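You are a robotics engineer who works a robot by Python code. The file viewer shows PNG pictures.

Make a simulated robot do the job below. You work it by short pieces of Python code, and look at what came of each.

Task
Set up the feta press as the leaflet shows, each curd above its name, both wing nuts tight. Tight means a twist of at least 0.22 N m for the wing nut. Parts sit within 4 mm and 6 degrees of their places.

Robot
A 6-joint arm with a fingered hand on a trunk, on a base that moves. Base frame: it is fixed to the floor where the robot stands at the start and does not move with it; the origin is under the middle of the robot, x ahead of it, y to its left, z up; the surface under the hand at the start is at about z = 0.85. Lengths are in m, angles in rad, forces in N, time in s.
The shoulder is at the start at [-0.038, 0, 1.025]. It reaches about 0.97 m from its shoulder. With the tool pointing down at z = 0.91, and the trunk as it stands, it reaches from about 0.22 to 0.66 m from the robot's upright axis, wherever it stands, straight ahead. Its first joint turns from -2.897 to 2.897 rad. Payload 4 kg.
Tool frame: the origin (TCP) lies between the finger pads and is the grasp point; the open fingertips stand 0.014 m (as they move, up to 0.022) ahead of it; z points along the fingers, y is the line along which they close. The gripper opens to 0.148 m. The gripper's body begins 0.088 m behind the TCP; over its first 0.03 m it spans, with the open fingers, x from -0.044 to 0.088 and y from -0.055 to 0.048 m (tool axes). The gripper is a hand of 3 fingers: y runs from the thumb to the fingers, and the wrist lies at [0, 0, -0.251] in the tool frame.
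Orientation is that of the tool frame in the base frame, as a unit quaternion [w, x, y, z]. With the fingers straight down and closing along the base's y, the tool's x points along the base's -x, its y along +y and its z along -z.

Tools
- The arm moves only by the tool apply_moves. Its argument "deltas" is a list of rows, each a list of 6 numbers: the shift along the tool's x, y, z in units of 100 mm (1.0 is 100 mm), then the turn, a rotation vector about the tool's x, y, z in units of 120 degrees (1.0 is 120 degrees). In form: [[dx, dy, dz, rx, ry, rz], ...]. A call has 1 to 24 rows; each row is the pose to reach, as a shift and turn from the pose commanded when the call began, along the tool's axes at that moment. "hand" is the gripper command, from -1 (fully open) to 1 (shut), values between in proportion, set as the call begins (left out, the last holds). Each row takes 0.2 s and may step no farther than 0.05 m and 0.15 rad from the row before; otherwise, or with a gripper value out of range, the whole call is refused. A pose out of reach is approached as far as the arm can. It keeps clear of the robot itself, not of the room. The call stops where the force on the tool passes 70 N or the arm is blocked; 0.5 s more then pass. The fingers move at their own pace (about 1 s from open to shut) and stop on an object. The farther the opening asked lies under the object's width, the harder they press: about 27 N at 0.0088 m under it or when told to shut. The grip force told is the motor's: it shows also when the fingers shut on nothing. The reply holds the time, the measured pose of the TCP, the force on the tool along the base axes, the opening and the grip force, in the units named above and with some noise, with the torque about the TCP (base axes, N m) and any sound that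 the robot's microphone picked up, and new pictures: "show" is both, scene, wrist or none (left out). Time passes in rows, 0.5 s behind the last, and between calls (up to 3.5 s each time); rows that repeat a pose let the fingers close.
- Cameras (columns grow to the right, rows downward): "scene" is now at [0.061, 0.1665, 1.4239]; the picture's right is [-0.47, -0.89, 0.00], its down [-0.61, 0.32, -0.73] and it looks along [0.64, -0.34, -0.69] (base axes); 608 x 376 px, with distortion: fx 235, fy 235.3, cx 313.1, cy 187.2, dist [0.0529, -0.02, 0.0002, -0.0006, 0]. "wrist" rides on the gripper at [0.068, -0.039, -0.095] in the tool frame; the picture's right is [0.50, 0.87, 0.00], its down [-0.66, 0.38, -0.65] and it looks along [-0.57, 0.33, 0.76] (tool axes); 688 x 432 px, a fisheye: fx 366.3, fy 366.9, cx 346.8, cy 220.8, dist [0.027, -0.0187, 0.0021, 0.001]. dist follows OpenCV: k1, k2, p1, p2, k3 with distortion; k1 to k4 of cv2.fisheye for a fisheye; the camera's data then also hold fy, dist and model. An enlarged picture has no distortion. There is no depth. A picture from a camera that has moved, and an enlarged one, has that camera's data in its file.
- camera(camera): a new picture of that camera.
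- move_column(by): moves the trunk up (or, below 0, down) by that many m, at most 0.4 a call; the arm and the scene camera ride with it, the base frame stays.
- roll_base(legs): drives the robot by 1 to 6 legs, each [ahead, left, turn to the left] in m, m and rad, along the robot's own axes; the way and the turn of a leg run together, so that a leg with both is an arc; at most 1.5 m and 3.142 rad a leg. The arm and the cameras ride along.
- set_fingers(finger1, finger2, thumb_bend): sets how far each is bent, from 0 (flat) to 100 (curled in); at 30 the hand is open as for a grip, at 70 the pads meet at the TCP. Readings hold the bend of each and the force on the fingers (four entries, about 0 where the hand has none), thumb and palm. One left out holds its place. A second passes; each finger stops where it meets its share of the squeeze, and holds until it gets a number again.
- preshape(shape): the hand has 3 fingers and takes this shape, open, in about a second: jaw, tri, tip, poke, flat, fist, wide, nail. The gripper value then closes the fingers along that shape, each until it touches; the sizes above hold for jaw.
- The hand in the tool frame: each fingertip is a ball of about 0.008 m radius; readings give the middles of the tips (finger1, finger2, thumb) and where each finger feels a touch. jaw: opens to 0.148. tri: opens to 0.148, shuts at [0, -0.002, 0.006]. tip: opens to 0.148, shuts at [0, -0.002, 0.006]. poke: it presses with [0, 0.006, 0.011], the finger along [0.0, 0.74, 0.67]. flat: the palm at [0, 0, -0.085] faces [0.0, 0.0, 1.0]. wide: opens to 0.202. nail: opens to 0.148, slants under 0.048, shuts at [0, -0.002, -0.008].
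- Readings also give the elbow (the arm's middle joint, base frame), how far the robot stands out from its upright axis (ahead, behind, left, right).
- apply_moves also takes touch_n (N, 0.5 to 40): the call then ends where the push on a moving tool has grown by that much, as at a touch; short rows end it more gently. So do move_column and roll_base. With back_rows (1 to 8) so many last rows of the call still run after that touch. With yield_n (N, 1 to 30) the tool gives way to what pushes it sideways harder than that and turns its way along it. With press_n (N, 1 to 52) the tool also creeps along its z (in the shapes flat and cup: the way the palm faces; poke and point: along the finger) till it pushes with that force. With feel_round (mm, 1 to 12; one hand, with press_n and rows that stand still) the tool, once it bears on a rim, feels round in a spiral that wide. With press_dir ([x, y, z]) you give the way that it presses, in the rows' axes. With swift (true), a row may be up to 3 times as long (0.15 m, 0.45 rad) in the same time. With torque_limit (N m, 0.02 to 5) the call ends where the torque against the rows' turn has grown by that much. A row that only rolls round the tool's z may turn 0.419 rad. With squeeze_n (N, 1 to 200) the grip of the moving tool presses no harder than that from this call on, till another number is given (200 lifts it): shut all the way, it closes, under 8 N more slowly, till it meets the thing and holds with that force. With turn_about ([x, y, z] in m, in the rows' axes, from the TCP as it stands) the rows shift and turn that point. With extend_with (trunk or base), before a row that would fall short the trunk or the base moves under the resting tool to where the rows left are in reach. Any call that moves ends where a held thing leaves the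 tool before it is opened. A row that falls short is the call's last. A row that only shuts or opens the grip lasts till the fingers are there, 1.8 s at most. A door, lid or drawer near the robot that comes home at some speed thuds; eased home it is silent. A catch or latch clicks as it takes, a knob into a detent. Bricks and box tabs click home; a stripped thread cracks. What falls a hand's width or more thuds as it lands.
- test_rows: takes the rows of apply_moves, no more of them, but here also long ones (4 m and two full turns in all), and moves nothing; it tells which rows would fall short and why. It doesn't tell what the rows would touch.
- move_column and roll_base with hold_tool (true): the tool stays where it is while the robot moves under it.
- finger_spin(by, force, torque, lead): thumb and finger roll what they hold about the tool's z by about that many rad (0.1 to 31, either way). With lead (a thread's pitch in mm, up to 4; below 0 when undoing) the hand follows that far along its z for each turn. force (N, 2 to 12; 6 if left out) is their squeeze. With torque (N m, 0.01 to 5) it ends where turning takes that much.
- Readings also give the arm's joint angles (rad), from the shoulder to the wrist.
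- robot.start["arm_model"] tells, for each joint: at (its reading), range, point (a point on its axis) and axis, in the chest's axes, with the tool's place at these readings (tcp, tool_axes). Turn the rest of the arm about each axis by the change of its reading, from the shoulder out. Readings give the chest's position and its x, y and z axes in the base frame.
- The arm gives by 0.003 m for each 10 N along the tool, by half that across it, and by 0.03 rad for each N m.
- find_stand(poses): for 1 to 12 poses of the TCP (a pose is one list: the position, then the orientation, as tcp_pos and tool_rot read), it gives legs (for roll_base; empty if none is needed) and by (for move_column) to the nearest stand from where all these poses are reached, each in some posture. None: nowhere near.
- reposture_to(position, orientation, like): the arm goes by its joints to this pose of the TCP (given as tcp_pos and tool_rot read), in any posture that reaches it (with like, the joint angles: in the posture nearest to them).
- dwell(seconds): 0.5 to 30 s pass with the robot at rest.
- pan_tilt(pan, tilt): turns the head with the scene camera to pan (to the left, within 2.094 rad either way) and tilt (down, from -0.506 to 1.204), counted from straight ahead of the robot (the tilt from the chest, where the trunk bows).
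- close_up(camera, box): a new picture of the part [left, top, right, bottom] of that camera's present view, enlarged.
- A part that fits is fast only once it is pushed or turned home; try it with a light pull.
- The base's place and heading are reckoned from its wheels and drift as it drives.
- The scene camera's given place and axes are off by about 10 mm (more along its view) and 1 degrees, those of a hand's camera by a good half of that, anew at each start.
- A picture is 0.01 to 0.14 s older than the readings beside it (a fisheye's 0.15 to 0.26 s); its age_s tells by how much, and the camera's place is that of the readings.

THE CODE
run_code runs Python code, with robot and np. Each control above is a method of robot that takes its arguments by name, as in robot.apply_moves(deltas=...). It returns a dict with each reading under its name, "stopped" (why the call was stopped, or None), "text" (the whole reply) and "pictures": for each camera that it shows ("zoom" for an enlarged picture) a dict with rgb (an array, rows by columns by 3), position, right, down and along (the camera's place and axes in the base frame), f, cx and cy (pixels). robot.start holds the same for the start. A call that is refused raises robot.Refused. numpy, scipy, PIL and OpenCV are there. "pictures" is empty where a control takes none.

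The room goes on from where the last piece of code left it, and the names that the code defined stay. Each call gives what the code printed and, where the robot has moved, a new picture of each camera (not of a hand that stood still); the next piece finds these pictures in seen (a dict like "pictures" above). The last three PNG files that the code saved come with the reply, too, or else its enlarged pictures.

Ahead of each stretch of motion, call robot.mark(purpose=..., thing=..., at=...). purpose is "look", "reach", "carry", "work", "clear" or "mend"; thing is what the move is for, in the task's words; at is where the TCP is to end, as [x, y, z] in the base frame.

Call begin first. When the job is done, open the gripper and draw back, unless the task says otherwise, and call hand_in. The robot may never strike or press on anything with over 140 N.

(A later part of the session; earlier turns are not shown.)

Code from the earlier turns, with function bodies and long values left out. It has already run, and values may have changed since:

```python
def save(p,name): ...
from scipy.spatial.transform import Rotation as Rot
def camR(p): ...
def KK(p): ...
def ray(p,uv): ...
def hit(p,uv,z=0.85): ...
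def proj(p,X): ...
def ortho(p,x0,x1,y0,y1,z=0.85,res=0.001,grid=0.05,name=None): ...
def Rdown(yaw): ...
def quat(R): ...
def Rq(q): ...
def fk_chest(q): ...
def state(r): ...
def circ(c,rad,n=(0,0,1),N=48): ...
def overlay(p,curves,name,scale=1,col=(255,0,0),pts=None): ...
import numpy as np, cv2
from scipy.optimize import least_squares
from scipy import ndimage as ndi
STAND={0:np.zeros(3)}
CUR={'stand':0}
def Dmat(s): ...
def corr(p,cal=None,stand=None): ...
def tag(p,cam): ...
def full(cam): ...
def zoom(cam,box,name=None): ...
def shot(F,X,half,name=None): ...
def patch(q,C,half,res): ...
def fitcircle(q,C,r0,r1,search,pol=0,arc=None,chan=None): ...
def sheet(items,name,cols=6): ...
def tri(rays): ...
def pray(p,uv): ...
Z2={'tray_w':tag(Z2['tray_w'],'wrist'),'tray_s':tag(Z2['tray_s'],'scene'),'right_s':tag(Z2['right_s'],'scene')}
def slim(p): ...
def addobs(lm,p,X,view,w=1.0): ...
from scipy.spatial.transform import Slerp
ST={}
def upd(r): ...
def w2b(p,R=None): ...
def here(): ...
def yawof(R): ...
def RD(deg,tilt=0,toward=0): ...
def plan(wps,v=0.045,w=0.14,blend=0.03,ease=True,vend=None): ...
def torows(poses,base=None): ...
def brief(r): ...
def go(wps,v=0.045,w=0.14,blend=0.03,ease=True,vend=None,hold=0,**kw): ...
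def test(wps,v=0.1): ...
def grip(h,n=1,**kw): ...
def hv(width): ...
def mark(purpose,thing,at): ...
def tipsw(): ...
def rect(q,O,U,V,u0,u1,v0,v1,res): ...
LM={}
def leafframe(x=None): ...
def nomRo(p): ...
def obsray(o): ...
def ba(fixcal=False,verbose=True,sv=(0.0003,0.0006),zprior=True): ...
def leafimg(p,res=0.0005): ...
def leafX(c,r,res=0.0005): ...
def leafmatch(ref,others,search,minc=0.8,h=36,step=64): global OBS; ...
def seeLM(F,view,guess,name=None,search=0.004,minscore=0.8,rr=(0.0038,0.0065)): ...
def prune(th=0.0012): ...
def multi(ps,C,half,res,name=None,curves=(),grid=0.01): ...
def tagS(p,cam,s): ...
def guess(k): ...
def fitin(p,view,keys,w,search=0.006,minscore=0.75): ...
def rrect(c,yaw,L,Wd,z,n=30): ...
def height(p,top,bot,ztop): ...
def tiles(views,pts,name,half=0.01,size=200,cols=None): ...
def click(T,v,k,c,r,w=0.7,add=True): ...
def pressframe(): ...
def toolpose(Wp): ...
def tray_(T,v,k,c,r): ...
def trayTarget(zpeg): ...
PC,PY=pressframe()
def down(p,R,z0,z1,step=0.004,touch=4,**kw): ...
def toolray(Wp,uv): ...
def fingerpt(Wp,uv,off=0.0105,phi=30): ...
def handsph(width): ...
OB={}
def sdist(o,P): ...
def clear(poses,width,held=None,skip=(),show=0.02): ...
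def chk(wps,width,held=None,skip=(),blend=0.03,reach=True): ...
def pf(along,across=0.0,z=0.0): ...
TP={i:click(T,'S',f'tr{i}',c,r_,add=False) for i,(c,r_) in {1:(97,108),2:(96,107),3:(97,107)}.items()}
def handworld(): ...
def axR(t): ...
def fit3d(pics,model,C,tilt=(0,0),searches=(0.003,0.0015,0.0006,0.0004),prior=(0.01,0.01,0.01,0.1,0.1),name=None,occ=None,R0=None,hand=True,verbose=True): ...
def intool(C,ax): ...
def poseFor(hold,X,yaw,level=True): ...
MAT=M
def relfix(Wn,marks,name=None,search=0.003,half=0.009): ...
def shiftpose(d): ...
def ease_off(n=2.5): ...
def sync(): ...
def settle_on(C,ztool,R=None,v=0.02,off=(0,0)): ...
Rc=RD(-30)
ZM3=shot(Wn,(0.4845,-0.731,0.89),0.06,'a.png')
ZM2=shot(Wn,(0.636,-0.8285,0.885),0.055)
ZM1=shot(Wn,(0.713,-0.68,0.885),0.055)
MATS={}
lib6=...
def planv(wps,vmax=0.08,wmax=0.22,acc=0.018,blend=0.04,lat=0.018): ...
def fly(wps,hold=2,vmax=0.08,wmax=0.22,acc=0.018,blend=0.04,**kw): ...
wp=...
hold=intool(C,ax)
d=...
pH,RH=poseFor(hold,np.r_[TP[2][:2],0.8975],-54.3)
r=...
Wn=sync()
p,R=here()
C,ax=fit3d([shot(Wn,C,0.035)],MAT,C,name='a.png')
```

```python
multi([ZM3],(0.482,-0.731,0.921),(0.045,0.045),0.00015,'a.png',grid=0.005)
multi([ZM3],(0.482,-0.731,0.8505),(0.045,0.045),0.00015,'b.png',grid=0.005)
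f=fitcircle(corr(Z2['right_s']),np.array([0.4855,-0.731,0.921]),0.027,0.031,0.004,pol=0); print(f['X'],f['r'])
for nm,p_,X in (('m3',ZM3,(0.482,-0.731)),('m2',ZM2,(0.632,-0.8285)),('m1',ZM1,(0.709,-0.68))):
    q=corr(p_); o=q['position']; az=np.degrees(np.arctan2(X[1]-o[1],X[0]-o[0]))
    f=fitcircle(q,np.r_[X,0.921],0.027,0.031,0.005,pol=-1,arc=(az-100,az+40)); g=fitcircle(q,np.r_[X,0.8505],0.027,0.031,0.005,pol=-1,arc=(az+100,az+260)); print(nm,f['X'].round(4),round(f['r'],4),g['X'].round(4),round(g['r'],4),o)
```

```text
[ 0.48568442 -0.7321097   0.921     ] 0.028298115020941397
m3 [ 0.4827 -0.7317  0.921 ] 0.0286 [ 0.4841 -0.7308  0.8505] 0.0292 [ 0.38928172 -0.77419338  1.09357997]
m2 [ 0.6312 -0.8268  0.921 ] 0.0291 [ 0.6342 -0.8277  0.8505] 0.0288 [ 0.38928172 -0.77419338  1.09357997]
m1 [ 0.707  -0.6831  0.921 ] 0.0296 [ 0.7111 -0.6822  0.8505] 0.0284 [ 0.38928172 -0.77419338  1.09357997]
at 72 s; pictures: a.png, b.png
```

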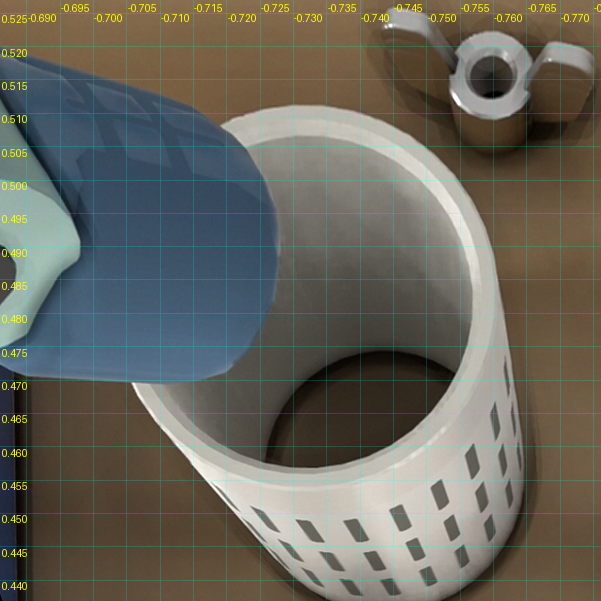

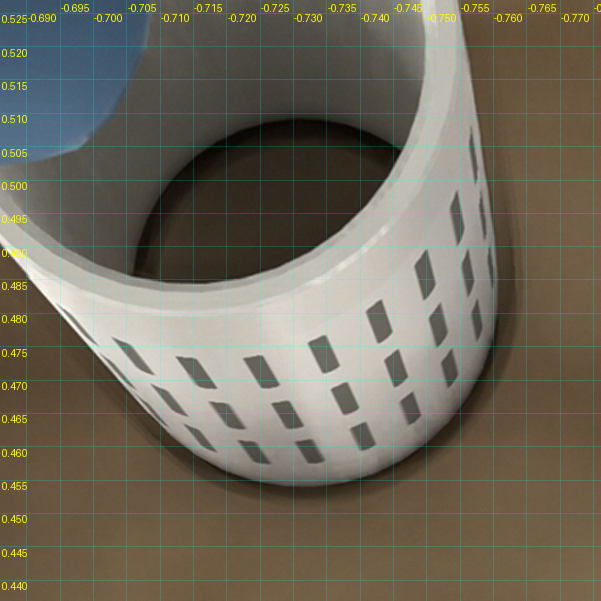

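```python
sync(); p,R=here()
r=go([(p+[0,0,0.095],RD(-54.3))],v=0.04)
mark('reach','first mould',(0.485,-0.731,0.915))
r=upd(robot.move_column(by=0.1)); print(r['text'])
```

```text
t73.3 p[0.4964 0.0789 0.9981] yaw-54.4 tilt0.2 F[0.4, 0.2, -0.1] M[0.03, -0.02, 0.0] w0.0439 ff0.2 [0.1, 0.0, 0.0, 0.1, 0.0, 0.1] stop=None joints allow a turn about the tool's z of: [2.618, -3.142]
t: 75.1
tcp_pos: [0.4942, 0.0792, 1.0988]
tool_rot: [0.001, 0.457, 0.889, -0.001]
wrist_force: [-1.4, 0.4, -0.5]
moment: [-0.01, -0.01, 0.01]
width: 0.0439
finger_force: 0.1
shape: fingers
bend: [56.0, 56.0, 56.0]
finger forces: [0.0, 0.0, 0.0, 0.0, 0.0, 0.0]
fingertips: [[0.0287, 0.0166, 0.0062], [-0.0294, 0.0172, 0.0061], [-0.0004, -0.0336, 0.0059]]
joint angles: [-0.852, 0.363, 0.0, 1.508, -0.112, 1.189, 0.272]
elbow: [0.2812, -0.1773, 1.4446]
trunk travel left (down, up): [-0.275, 0.042]
robot x, y, heading: [0.15, -0.3053, 0.006]
stands out: [0.412, 0.28, 0.454, 0.26]
chest position: [0.0966, -0.3047, 1.1284]
chest axes: [[0.9912, 0.0048, -0.1324], [-0.0048, 1.0, -0.0001], [0.1324, 0.0008, 0.9912]]
head pan, tilt: [0.349, 0.85]
at 75 s; pictures: scene, wrist
```

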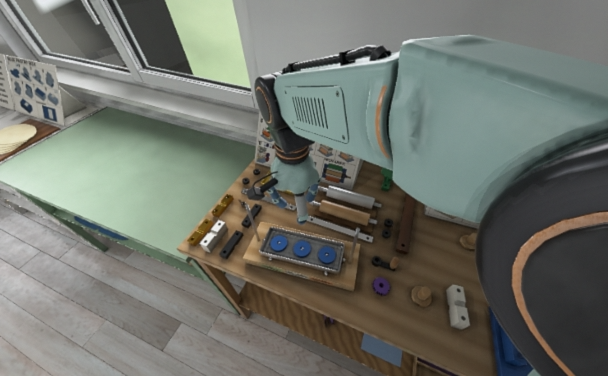

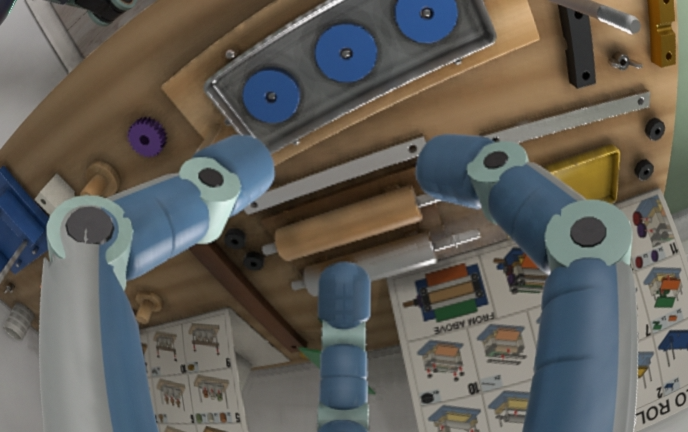

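```python
r=upd(robot.roll_base(legs=[[0.055,-0.062,0]])); print(r['text'])
STATIC=['gear','crank','wb1','wb2','s1a','s1b','s2a','nutA','nutB','nutC','nutD','green','bb','bar1','bar2']
def register(keys=None,search=0.008,name='a.png',new=True,cam='scene'):
    if new:
        s=max(STAND)+1; STAND[s]=STAND[CUR['stand']].copy(); CUR['stand']=s
    s=CUR['stand']; F=full(cam); o=seeLM(F,None,{k:LM[k] for k in (keys or STATIC)},name,search,0.8)
    ks=[k for k,f in o.items() if f['score']>0.8]
    A=np.array([o[k]['X'][:2] for k in ks]); B=np.array([LM[k][:2] for k in ks]); c=np.array([0.55,-0.2])
    def res(x):
        R=np.array([[np.cos(x[2]),-np.sin(x[2])],[np.sin(x[2]),np.cos(x[2])]]); return np.r_[(((A-c)@R.T+c+x[:2])-B).ravel()/0.0003,x[2]/0.02]
    x=least_squares(res,np.zeros(3),loss='soft_l1',x_scale=1e-3).x; e=res(x)[:-1].reshape(-1,2)*0.3
    STAND[s]=STAND[s]+x; print('stand',s,(STAND[s]*1e3).round(1),{k:tuple(ee.round(1).tolist()) for k,ee in zip(ks,e)})
register()
```

```text
t: 76.7
tcp_pos: [0.5513, 0.0148, 1.0982]
tool_rot: [0.001, 0.457, 0.889, -0.001]
wrist_force: [0.2, -0.3, 0.1]
moment: [0.02, -0.01, -0.04]
width: 0.0439
finger_force: 0.2
shape: fingers
bend: [56.0, 56.0, 56.0]
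finger forces: [0.1, 0.1, 0.1, 0.0, 0.1, 0.1]
fingertips: [[0.0287, 0.0166, 0.0062], [-0.0294, 0.0172, 0.0061], [-0.0004, -0.0336, 0.0059]]
joint angles: [-0.852, 0.361, 0.0, 1.506, -0.112, 1.19, 0.272]
elbow: [0.338, -0.2412, 1.4437]
trunk travel left (down, up): [-0.274, 0.043]
robot x, y, heading: [0.2082, -0.3703, 0.003]
stands out: [0.414, 0.279, 0.454, 0.26]
chest position: [0.1528, -0.3694, 1.1279]
chest axes: [[0.991, 0.005, -0.1338], [-0.005, 1.0, 0.0004], [0.1338, 0.0003, 0.991]]
head pan, tilt: [0.349, 0.85]
stand 2 [-0.6  1.1 -0.3] {'gear': (-0.1, 0.2), 'crank': (-0.0, 0.0), 'wb1': (-0.1, -0.2), 'wb2': (-0.1, -0.0), 's1a': (-0.1, 0.1), 's1b': (-0.1, 0.0), 's2a': (0.1, -0.1), 'nutA': (0.2, -0.2), 'nutB': (0.0, -0.1), 'nutC': (0.1, -0.1), 'nutD': (-0.1, 0.1), 'green': (0.3, 0.0), 'bb': (-0.1, 0.1), 'bar1': (0.1, 0.0), 'bar2': (-0.0, 0.1)}
at 77 s; pictures: scene, wrist, a.png
```

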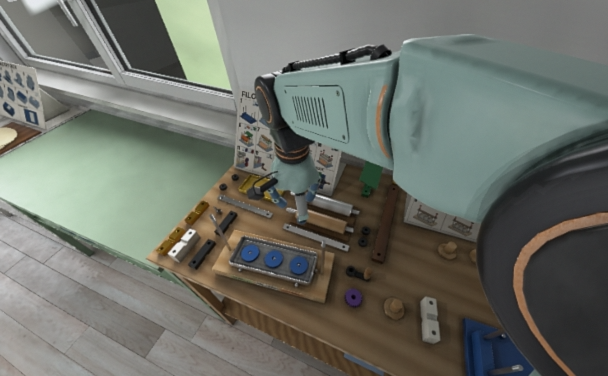

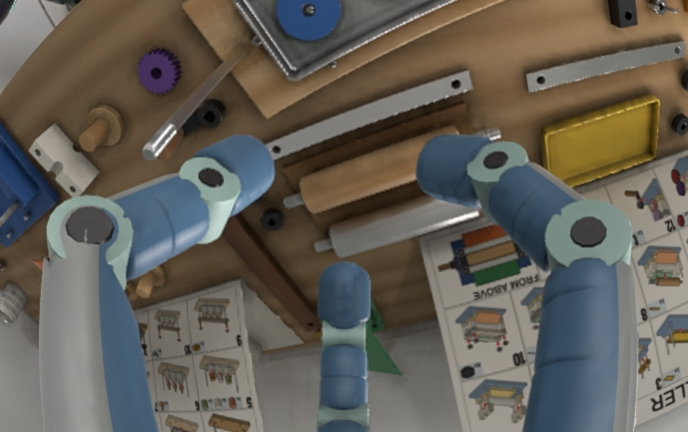

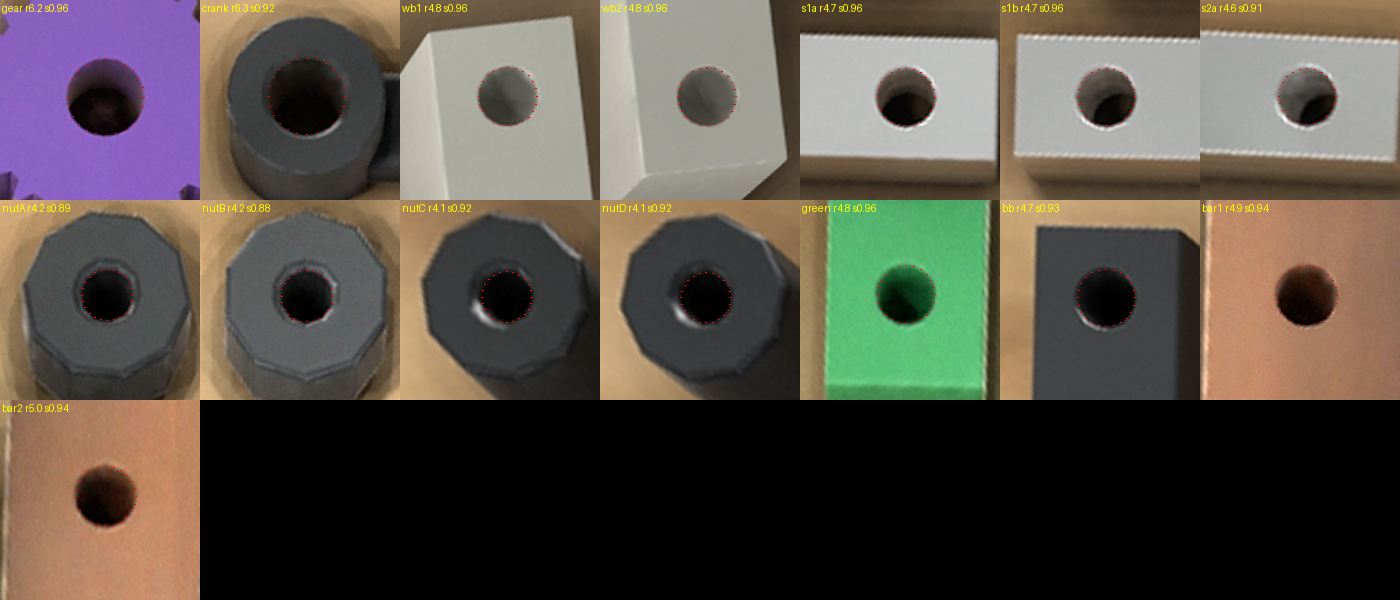

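```python
Wn=sync(); S=full('scene')
d=relfix(Wn,{k:(LM[k],'hole') for k in ('gear','crank','s1a','s1b','s2a')},None,0.005); Wfix=dict(Wn); 
T=tiles({'S':(S,1),'W':(Wn,1)},{'postR':pf(-0.139,0,1.053),'postL':pf(0.139,0,1.053)},'a.png',half=0.012)
def scan(X,width,skip=(),yaws=range(-300,130,10),tilt=0,toward=0,held=None):
    out=[]
    for y in yaws:
        c=clear([(np.array(X),RD(y,tilt,toward))],width,held,skip,show=1); k=next(iter(c)); out.append(f'{y}:{c[k][0]:.0f}{k}')
    print(' '.join(out))
OB['m3']=('cyl',0.4845,-0.731,0.029,0.85,0.92); OB['m2']=('cyl',0.635,-0.8277,0.029,0.85,0.92); OB['m1']=('cyl',0.712,-0.682,0.029,0.85,0.92)
for k in ('m3','m2','m1'): print(k); scan(np.r_[OB[k][1:3],0.912],0.076,skip=(k,),yaws=range(-200,40,10))
```

```text
relfix mm [ 0.45 -1.66 -0.02] ['gear [ 0.1 -1.8  0. ] s0.96 ', 'crank [ 0.5 -1.4  0. ] s0.88 ', 's1a [ 0.5 -1.5  0. ] s0.95 ', 's1b [ 0.5 -1.6  0. ] s0.97 ', 's2a [ 0.7 -1.9  0. ] s0.91 ']
m3
-200:8fpost2 -190:8fpost2 -180:12filo -170:13filo -160:14filo -150:14fpost2 -140:11fpost2 -130:11fpost2 -120:15fpost2 -110:18fpost3 -100:12fpost3 -90:11fpost3 -80:8fpost2 -70:8fpost2 -60:12filo -50:13filo -40:14filo -30:15fpost3 -20:18fpost3 -10:26fpost3 0:34filo 10:27filo 20:22fpost2 30:13fpost2
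m2
-200:0sidewall -190:8sidewall -180:14sidewall -170:8sidewall -160:0sidewall -150:-6sidewall -140:-10sidewall -130:-13sidewall -120:-14sidewall -110:-13sidewall -100:-10sidewall -90:-6sidewall -80:0sidewall -70:8sidewall -60:14sidewall -50:8sidewall -40:0sidewall -30:-6sidewall -20:-10sidewall -10:-13sidewall 0:-14sidewall 10:-16sidewall 20:-27sidewall 30:-35sidewall
m1
-200:22orange -190:19orange -180:19orange -170:21orange -160:24orange -150:29orange -140:32leaf -130:34leaf -120:33redgear -110:33redgear -100:34redgear -90:28orange -80:22orange -70:19orange -60:19orange -50:21orange -40:24orange -30:29orange -20:32leaf -10:34leaf 0:33redgear 10:33redgear 20:34redgear 30:28orange
at 77 s; pictures: a.png
```

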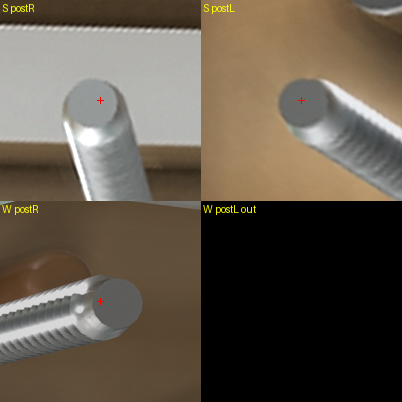

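```python
ow,dw=tray_(T,'W','postR',117,102); PR,e=tri([tray_(T,'S','postR',93,103),(ow-d,dw)]); print(PR.round(4),e)
o_,d_=tray_(T,'S','postL',102,103); PL=o_+d_*(PR[2]-o_[2])/d_[2]; print(PL.round(4),np.linalg.norm(PL-PR),((PL+PR)/2-PC).round(4))
MOULD=[(0.029,-0.0006,'far'),(0.027,0,'all'),(0.0255,-0.0015,'near'),(0.029,-0.068,'near')]
M3=np.array([0.4845,-0.731,0.919]); Rm=RD(-2)
wp=[((0.53,-0.3,1.095),RD(-35)),((0.49,-0.68,1.06),RD(-6)),((M3[0],M3[1],1.02),Rm),((M3[0],M3[1],0.945),Rm)]
chk(wp,[0.05,0.076],blend=0.04)
r=fly(wp,hand=hv(0.076))
Wn=sync(); C,ax=fit3d([shot(Wn,M3-[0,0,0.025],0.06)],MOULD,M3,name='a.png',prior=(0.01,0.01,0.01,0.005,0.005),searches=(0.004,0.002,0.001,0.0006)); print(intool(C,ax),ST['r']['shape'])
```

```text
[ 0.5105 -0.0609  1.0542] [2.1806206909888777e-05, 2.1806206909802572e-05]
[0.4828 0.2139 1.0542] 0.27621470259282604 [-0.001  -0.0002  0.1664]
clear mm (of 105): {'m3': (13.1, 104)}
every row is in reach
rows 19 k 1 t80.5 p[ 0.4863 -0.7313  0.9427] yaw-2.1 tilt0.2 F[0.0, -0.4, -0.4] M[0.02, -0.02, 0.0] w0.0758 ff0.0 [0.1, 0.0, 0.0, 0.1, 0.0, 0.1] stop=None mean force: [-0.19, -0.7, 0.14] joints allow a turn about the tool's z of: [5.585, -0.349]
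fit [ 0.4849 -0.7323  0.9212] tilt deg [0.2 0.3] n 196 med mm 0.08 {('w', 0): (59, 0.02), ('w', 1): (73, -0.35), ('w', 2): (33, -0.03), ('w', 3): (31, 0.01)}
(array([ 0.0008747 , -0.00110721,  0.02265547]), array([-0.00678626,  0.00868184, -0.99993928])) jaw
at 81 s; pictures: scene, wrist, a.png
```

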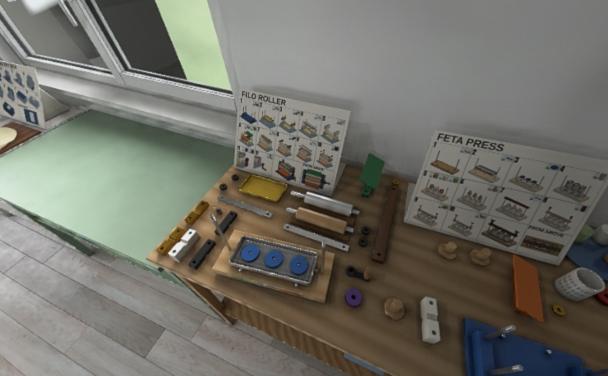

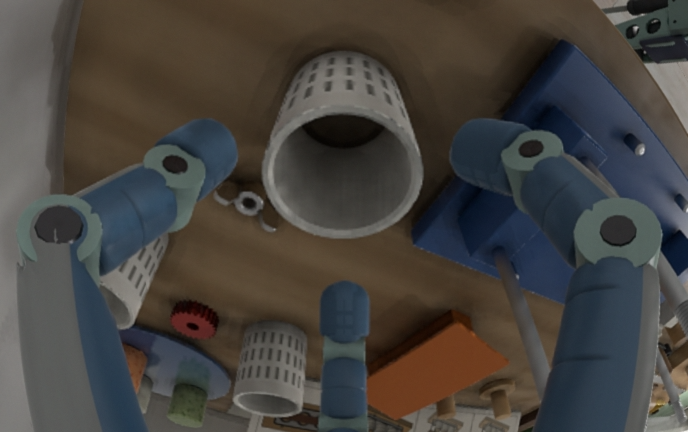

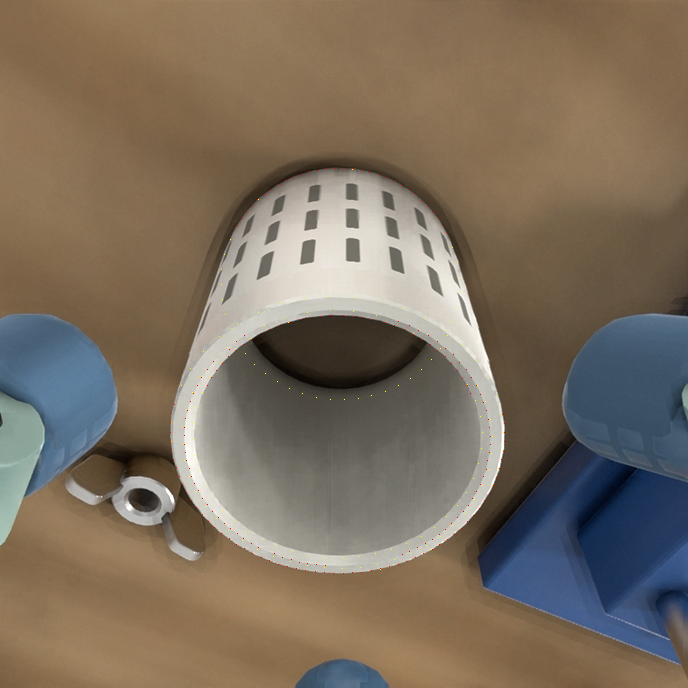

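```python
S=full('scene'); M1=np.array([0.712,-0.682,0.919]); pm=shot(S,M1-[0,0,0.03],0.04,'b.png')
MOULD=[(0.029,-0.0006,'far'),(0.0267,0,'all'),(0.0255,-0.0015,'near'),(0.029,-0.068,'near'),(0.0255,-0.0665,'far')]
q=corr(pm); o=q['position']; az=np.degrees(np.arctan2(M1[1]-o[1],M1[0]-o[0]))
f=fitcircle(q,np.r_[M1[:2],0.919],0.027,0.031,0.005,pol=-1,arc=(az-100,az+100)); g=fitcircle(q,np.r_[M1[:2],0.851],0.027,0.031,0.005,pol=-1,arc=(az+95,az+265)); print(f['X'].round(4),f['r'],g['X'].round(4),g['r'])
M1f,ax1=fit3d([pm],MOULD[:4],M1,prior=(0.01,0.01,0.01,1e-4,1e-4),hand=False,name='c.png')
C,ax=fit3d([shot(Wn,M3-[0,0,0.025],0.06)],MOULD,C,name='a.png',prior=(0.01,0.01,0.01,0.005,0.005),searches=(0.002,0.001,0.0006)); print(intool(C,ax))
for k in ('wash2',): print(relfix(Wn,{k:(LM[k],'hole')}))
```

```text
[ 0.7148 -0.6837  0.919 ] 0.02966985650352502 [ 0.7145 -0.6832  0.851 ] 0.02878977164147251
fit [ 0.7159 -0.6855  0.9155] tilt deg [ 0. -0.] n 161 med mm 0.18 {('s', 0): (10, 0.13), ('s', 1): (79, -0.08), ('s', 2): (30, -0.02), ('s', 3): (42, 0.04)}
fit [ 0.4849 -0.7323  0.9212] tilt deg [0.2 0.3] n 245 med mm 0.11 {('w', 0): (59, 0.04), ('w', 1): (81, -0.17), ('w', 2): (33, -0.06), ('w', 3): (31, 0.0), ('w', 4): (41, -0.52)}
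(array([ 0.0008884 , -0.00110753,  0.02269481]), array([-0.00653361,  0.00855136, -0.99994209]))
relfix mm [0. 0. 0.] ['wash2 [-1.1 -1.   0. ] s0.13 NO']
[0. 0. 0.]
at 81 s; pictures: b.png, c.png, a.png
```

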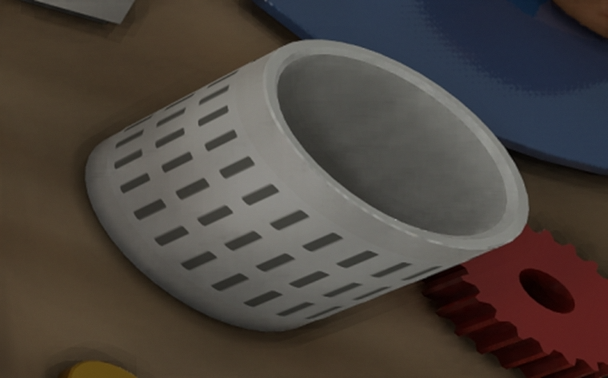

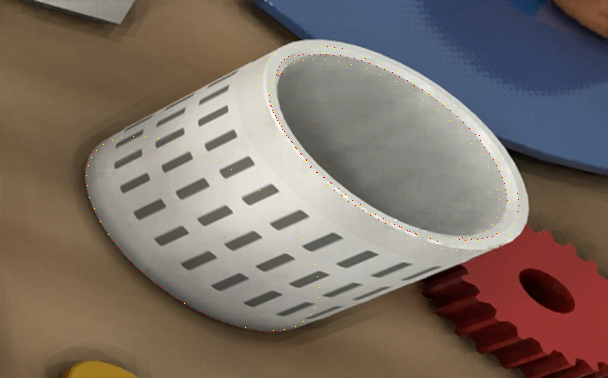

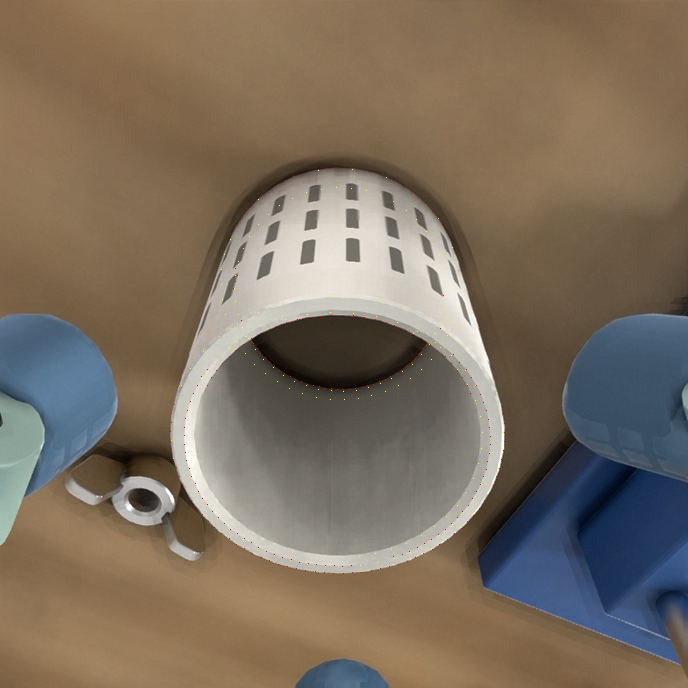

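```python
MOULD=[(0.0292,-0.0006,'far'),(0.0267,0,'all'),(0.0256,-0.0015,'near'),(0.0292,-0.068,'near'),(0.0255,-0.068,'far')]
C,ax=fit3d([shot(Wn,M3-[0,0,0.025],0.06)],MOULD,C,prior=(0.01,0.01,0.01,0.005,0.005),searches=(0.002,0.001,0.0006))
r=settle_on(C,-0.008,Rm,v=0.025)
r=grip(1.0,squeeze_n=12); print(ST['tips'].tolist())
def inhand(model,c0,half,zoff=0,name='a.png',scene=False,searches=(0.004,0.002,0.001,0.0006),a0=None,**kw):
    Wn=sync(); p,R=here(); C=p+R@np.array(c0); ax=np.array([0,0,1.]) if a0 is None else R@a0
    pics=[shot(Wn,C+ax*zoff,half)]
    if scene: pics.append(shot(full('scene'),C+ax*zoff,half))
    C,ax=fit3d(pics,model,C,tilt=(-ax[1],ax[0]),name=name,searches=searches,**kw); h=intool(C,ax); print('hold',h[0].round(4),h[1].round(3)); return Wn,C,ax,h
Wn,C,ax,hold=inhand(MOULD,[0,0,-0.008],0.05,-0.02)
```

```text
fit [ 0.4851 -0.7321  0.9206] tilt deg [0.1 0.3] n 248 med mm 0.06 {('w', 0): (59, 0.02), ('w', 1): (84, -0.05), ('w', 2): (33, -0.09), ('w', 3): (31, 0.02), ('w', 4): (41, 0.01)}
t81.4 p[ 0.486  -0.7334  0.9133] yaw-2.2 tilt0.5 F[0.9, 0.9, -1.1] M[-0.02, 0.02, 0.01] w0.0758 ff0.0 [0.0, 0.0, 0.1, 0.0, 0.0, 0.0] stop=None joints allow a turn about the tool's z of: [5.585, -0.349]
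t82.8 p[ 0.4859 -0.7332  0.9136] yaw-2.1 tilt0.2 F[-0.6, -0.2, 0.2] M[-0.02, 0.02, -0.02] w0.0534 ff11.7 [8.9, 8.7, 0.0, 0.0, 8.5, 0.1] stop=None mean force: [0.09, -0.25, 0.32] touch: [[0.0263, 0.0152, 0.006], [-0.0246, 0.0155, 0.0054], [-0.0008, -0.0277, 0.0067]] joints allow a turn about the tool's z of: [5.585, -0.349]
[[0.0317, 0.0161, 0.0061], [-0.0302, 0.0174, 0.0056], [-0.0007, -0.0339, 0.0064]]
fit [ 0.4854 -0.7303  0.9188] tilt deg [0.2 0.3] n 240 med mm 0.08 {('w', 0): (53, 0.03), ('w', 1): (91, -0.08), ('w', 2): (33, -0.03), ('w', 3): (32, 0.04), ('w', 4): (31, 0.08)}
hold [ 0.0002  0.001  -0.0067] [ 0.002  0.004 -1.   ]
at 83 s; pictures: scene, wrist, a.png
```

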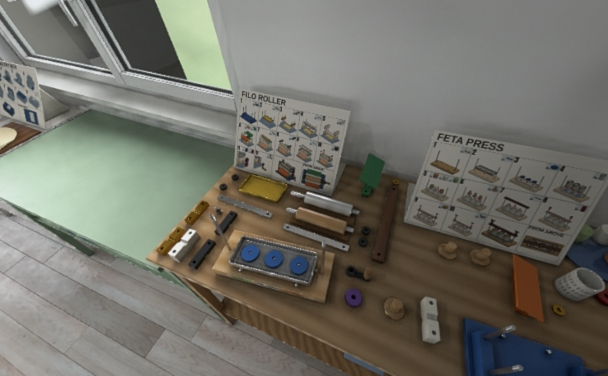

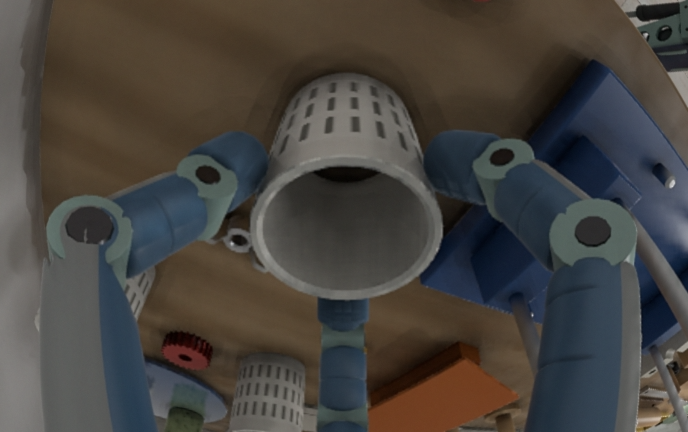

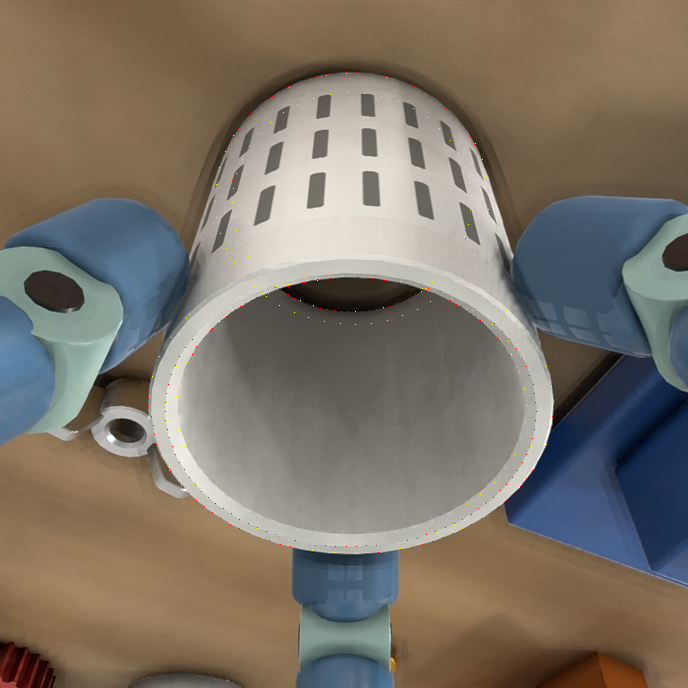

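```python
HM=[[0,0,z,0.0295] for z in (0.0,0.02,0.04)]+[[0.02*np.cos(t),0.02*np.sin(t),0.053,0.01] for t in np.arange(0,6.28,0.78)]
del OB['m3']; MATS[2]=np.r_[TP[2][:2],0.8935]
p,R=here(); pH,RH=poseFor(hold,np.r_[MATS[1][:2],0.972],5.7)
wp=[(p+[0,0,0.17],R),((0.49,-0.5,1.13),RD(0)),((0.49,-0.15,1.16),RD(4)),(np.r_[pH[:2]-[0,0.004],1.16],RH),(pH+[0,0,0.07],RH),(pH,RH)]
chk(wp,0.056,held=HM,skip=('trayF','trayB'),blend=0.04)
mark('carry','first mould',np.r_[MATS[1][:2],0.945])
r=fly(wp)
Wn,C,ax,hold=inhand(MOULD,hold[0],0.05,-0.02)
d=relfix(Wn,{'tr2':(TP[2],'peg'),'tr3':(TP[3],'peg'),'pFL':(LM['pFL'],'peg'),'s1b':(LM['s1b'],'hole'),'s2a':(LM['s2a'],'hole'),'bb':(LM['bb'],'hole')},'b.png',search=0.004)
print((C-d-ax*0.0685-MATS[1]).round(4))
```

```text
clear mm (of 153): {'trayL': (14.5, 152), 'base': (15.3, 152)}
every row is in reach
rows 23 k 1.2 t87.5 p[0.4863 0.1483 0.9633] yaw5.9 tilt0.3 F[0.1, -1.0, -0.4] M[0.02, 0.0, 0.01] w0.0534 ff11.6 [10.0, 10.2, 0.0, 0.0, 9.8, 0.0] stop=None mean force: [-0.29, 0.53, -0.56] touch: [[0.0254, 0.0148, 0.0059], [-0.0255, 0.0153, 0.0062], [-0.0002, -0.0284, 0.0052]] joints allow a turn about the tool's z of: [3.491, -2.443]
fit [0.487  0.1502 0.9715] tilt deg [0.2 0.7] n 234 med mm 0.07 {('w', 0): (49, 0.08), ('w', 1): (89, -0.04), ('w', 2): (33, -0.01), ('w', 3): (32, -0.0), ('w', 4): (31, 0.25)}
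hold [-0.0007  0.0017 -0.0076] [-0.002  0.015 -1.   ]
relfix mm [ 0.33  2.01 -0.25] ['tr2 [0.3 2.6 0. ] s0.84 ', 'tr3 [0.3 2.3 0. ] s0.69 ', 'pFL [-0.1  1.5  0. ] s0.79 ', 's1b [-3.3 -3.9  0. ] s0.01 NO', 's2a [1.2 1.8 0. ] s0.97 ', 'bb [0.5 1.6 0. ] s0.93 ']
[-0.0034 -0.0015  0.0098]
at 88 s; pictures: scene, wrist, a.png, b.png
```

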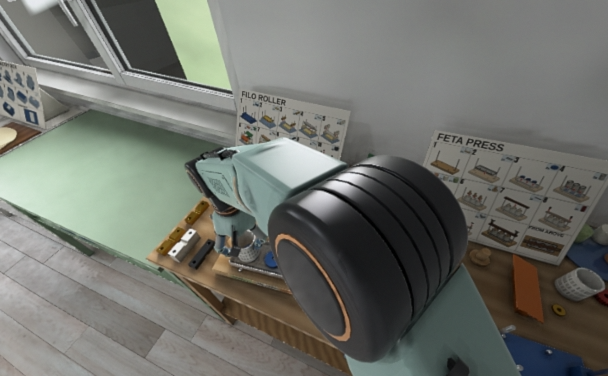

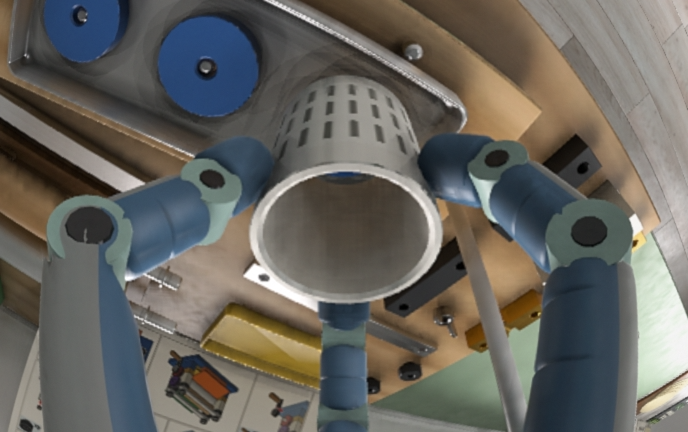

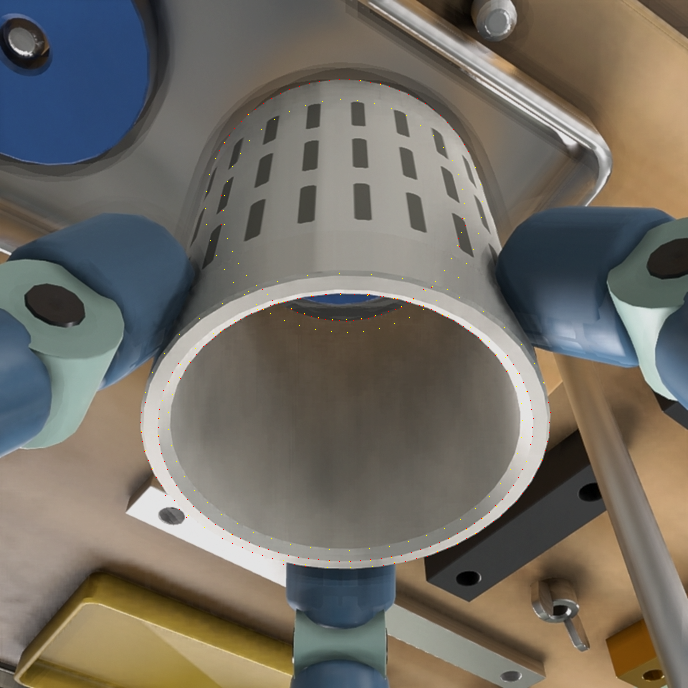

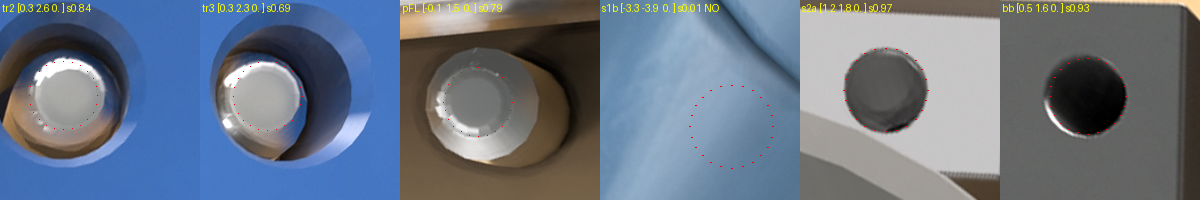

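```python
shiftpose(np.array([0.0003,0.0023,-0.0002]))
pH,RH=poseFor(hold,np.r_[MATS[1][:2],0.952],5.7); print(pH)
r=down(pH,RH,pH[2]+0.017,pH[2]-0.003,0.003,3)
Wn,C,ax,h=inhand(MOULD,hold[0],0.05,-0.02)
```

```text
[0.48925322 0.14723108 0.94439451]
t89.7 p[0.4891 0.147  0.9464] yaw5.9 tilt0.9 F[0.0, 0.0, 1.0] M[-0.02, 0.04, 0.0] w0.0531 ff11.8 [10.3, 10.8, 0.0, 0.0, 10.4, 0.0] stop=stopped in row 8: the force on the tool changed by as much as was asked; the commanded pose now lies on the row's line, as far along as the tool got touch: [[0.0252, 0.015, 0.0057], [-0.0256, 0.0166, 0.0058], [0.0004, -0.0285, 0.0051]] joints allow a turn about the tool's z of: [3.491, -2.443] stopped in row 8: the force on the tool changed by as much as was asked; the commanded pose now lies on the row's line, as far along as the tool got
fit [0.489  0.1505 0.9532] tilt deg [0.1 0.6] n 221 med mm 0.08 {('w', 0): (52, 0.09), ('w', 1): (88, -0.03), ('w', 2): (33, -0.0), ('w', 3): (32, -0.02), ('w', 4): (16, 0.11)}
hold [-0.0007  0.0019 -0.0078] [-0.006  0.026 -1.   ]
at 90 s; pictures: scene, wrist, a.png
```

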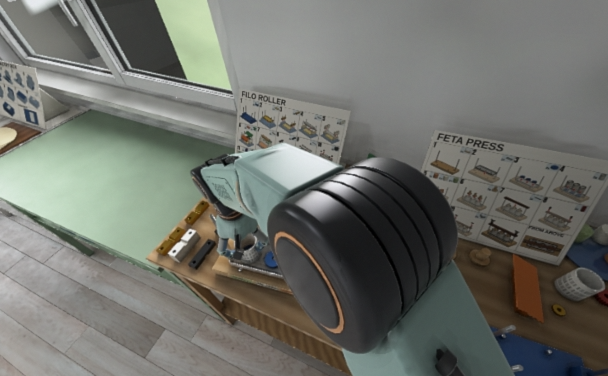

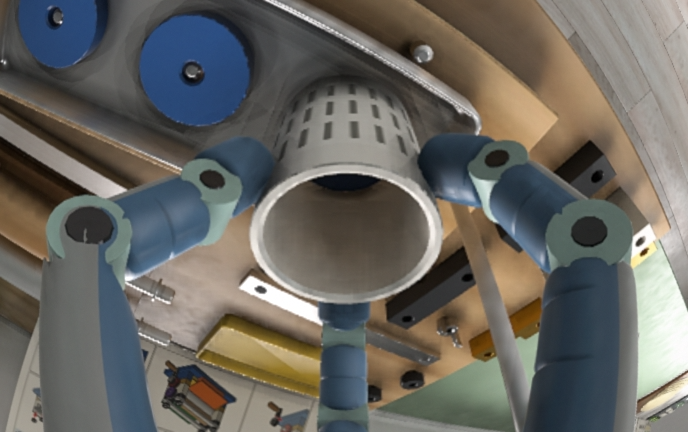

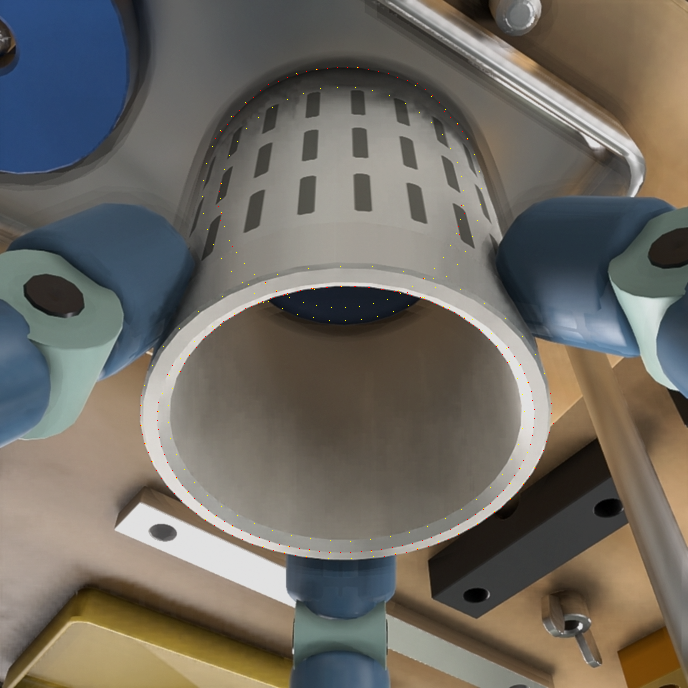

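```python
lib6=lib6.replace("def fly(wps,hold=2,","def fly(wps,hold=2,pre=0,").replace("if len(poses)+hold<=24: break","if len(poses)+hold+pre<=24: break").replace("poses+=[poses[-1]]*hold","poses=[here()]*pre+poses+[poses[-1]]*hold").replace("(1,1.1,1.2,1.3)","(1,1.1,1.2,1.3,1.4)")
exec(lib6)
OB['mL']=('cyl',*MATS[1][:2],0.029,0.88,0.953)
M2=np.array([0.635,-0.8277,0.919]); Rm=RD(-60); p,R=here()
wp=[(p+[0,0,0.06],R),(p+[0.01,-0.03,0.16],RD(0)),((0.53,-0.15,1.11),RD(-20)),((0.62,-0.72,1.04),Rm),((M2[0],M2[1]+0.002,1.0),Rm),((M2[0],M2[1]+0.002,0.945),Rm)]
chk(wp,[0.074],blend=0.04)
mark('reach','second mould',M2-[0,0,0.008])
r=fly(wp,pre=1,hand=hv(0.074))
Wn=sync(); C,ax=fit3d([shot(Wn,M2-[0,0,0.025],0.06)],MOULD,M2,name='a.png',prior=(0.01,0.01,0.01,0.005,0.005),searches=(0.005,0.002,0.001,0.0006)); print(intool(C,ax))
```

```text
clear mm (of 146): {'mL': (6.6, 0), 'sidewall': (16.3, 142), 'm2': (18.1, 145)}
every row is in reach
rows 24 k 1.1 t95.5 p[ 0.6384 -0.826   0.9489] yaw-59.8 tilt0.5 F[0.5, 0.0, 0.3] M[-0.04, 0.01, 0.0] w0.0737 ff0.0 [0.0, 0.0, 0.0, 0.0, 0.0, 0.1] stop=None mean force: [-0.22, -0.19, -0.17] joints allow a turn about the tool's z of: [4.363, -1.571]
fit [ 0.6371 -0.8284  0.9212] tilt deg [ 0.2 -0.1] n 247 med mm 0.07 {('w', 0): (58, 0.02), ('w', 1): (80, -0.05), ('w', 2): (33, -0.1), ('w', 3): (32, 0.04), ('w', 4): (44, 0.04)}
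(array([-0.00167017, -0.00316579,  0.02795352]), array([-0.00779676,  0.00862108, -0.99993244]))
at 95 s; pictures: scene, wrist, a.png
```

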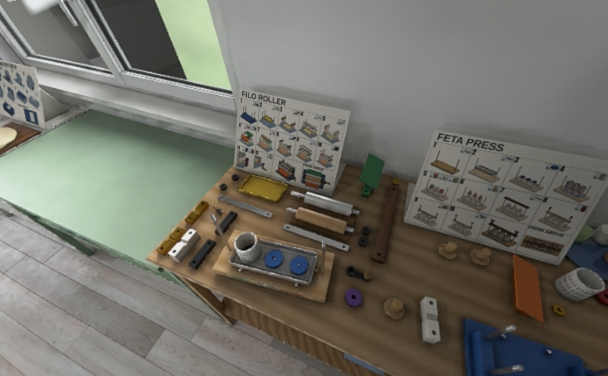

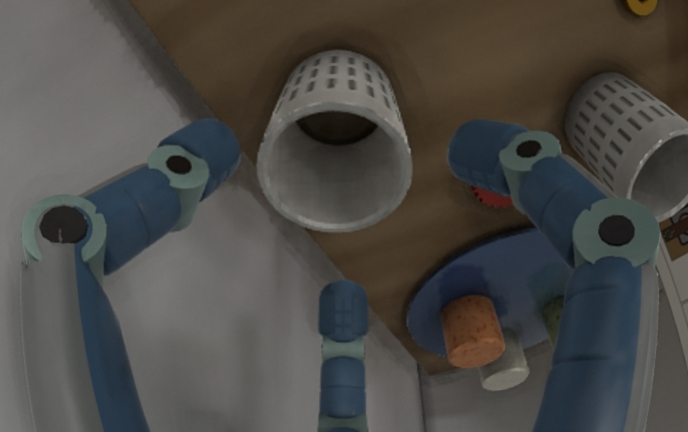

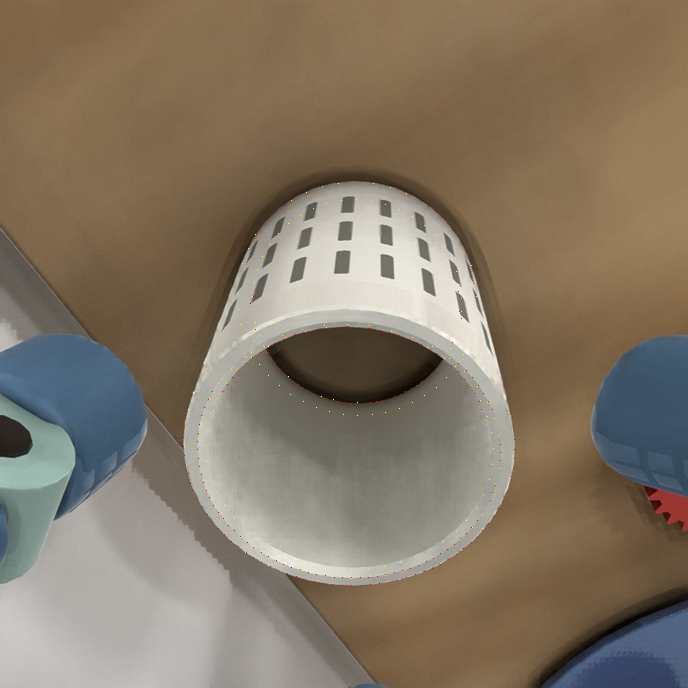

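```python
ZC1=zoom('wrist',[400,220,600,400],'b.png')
S=full('scene'); ML,axl=fit3d([shot(S,np.r_[MATS[1][:2],0.925],0.045)],MOULD[:3],np.r_[MATS[1][:2],0.952],prior=(0.01,0.01,1e-5,1e-4,1e-4),hand=False,name='c.png'); print((ML-MATS[1]).round(4))
for i in (2,3):
    MATS[i],_=fit3d([shot(S,MATS[i],0.035)],MAT[:4],MATS[i],prior=(0.01,0.01,1e-5,1e-4,1e-4),hand=False)
TS=tiles({'S':(S,1)},{'tr2':TP[2],'tr3':TP[3],'pFR':LM['pFR'],'pBR':LM['pBR']},'a.png')
r=settle_on(C,-0.008,Rm,v=0.025)
r=grip(1.0,squeeze_n=12); print(ST['tips'].tolist())
Wn,C,ax,hold=inhand(MOULD,[0,0,-0.008],0.05,-0.02,name=None)
```

```text
fit [0.4916 0.1509 0.952 ] tilt deg [-0. -0.] n 172 med mm 0.13 {('s', 0): (48, 0.18), ('s', 1): (82, -0.02), ('s', 2): (42, 0.21)}
[0.0019 0.002  0.0585]
fit [0.4975 0.0785 0.8935] tilt deg [ 0. -0.] n 228 med mm 0.17 {('s', 0): (49, 0.17), ('s', 1): (47, -0.22), ('s', 2): (91, -0.17), ('s', 3): (41, -0.11)}
fit [0.5046 0.0053 0.8935] tilt deg [0. 0.] n 232 med mm 0.19 {('s', 0): (49, 0.12), ('s', 1): (47, -0.31), ('s', 2): (95, -0.19), ('s', 3): (41, -0.19)}
t96.7 p[ 0.636  -0.8287  0.9114] yaw-59.8 tilt0.3 F[-0.4, 0.1, -0.2] M[-0.04, -0.03, -0.02] w0.0737 ff0.1 [0.0, 0.0, 0.0, 0.0, 0.1, 0.0] stop=None joints allow a turn about the tool's z of: [4.363, -1.571]
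t98.0 p[ 0.636  -0.8286  0.9116] yaw-59.8 tilt0.3 F[0.0, 0.5, 0.7] M[-0.03, -0.01, 0.0] w0.0523 ff11.9 [9.4, 10.1, 0.1, 0.0, 10.3, 0.0] stop=None mean force: [-0.34, -0.27, -0.42] touch: [[0.0256, 0.016, 0.0056], [-0.0267, 0.0162, 0.006], [-0.0002, -0.0273, 0.0059]] joints allow a turn about the tool's z of: [4.363, -1.571]
[[0.0316, 0.0178, 0.007], [-0.0308, 0.0178, 0.0059], [0.0, -0.0322, 0.0059]]
fit [ 0.639  -0.828   0.9201] tilt deg [ 0.4 -0.2] n 227 med mm 0.07 {('w', 0): (52, 0.03), ('w', 1): (80, -0.05), ('w', 2): (33, -0.02), ('w', 3): (32, 0.03), ('w', 4): (30, 0.14)}
hold [-0.0007  0.0024 -0.0081] [-0.009  0.002 -1.   ]
at 98 s; pictures: scene, wrist, b.png, c.png, a.png
```

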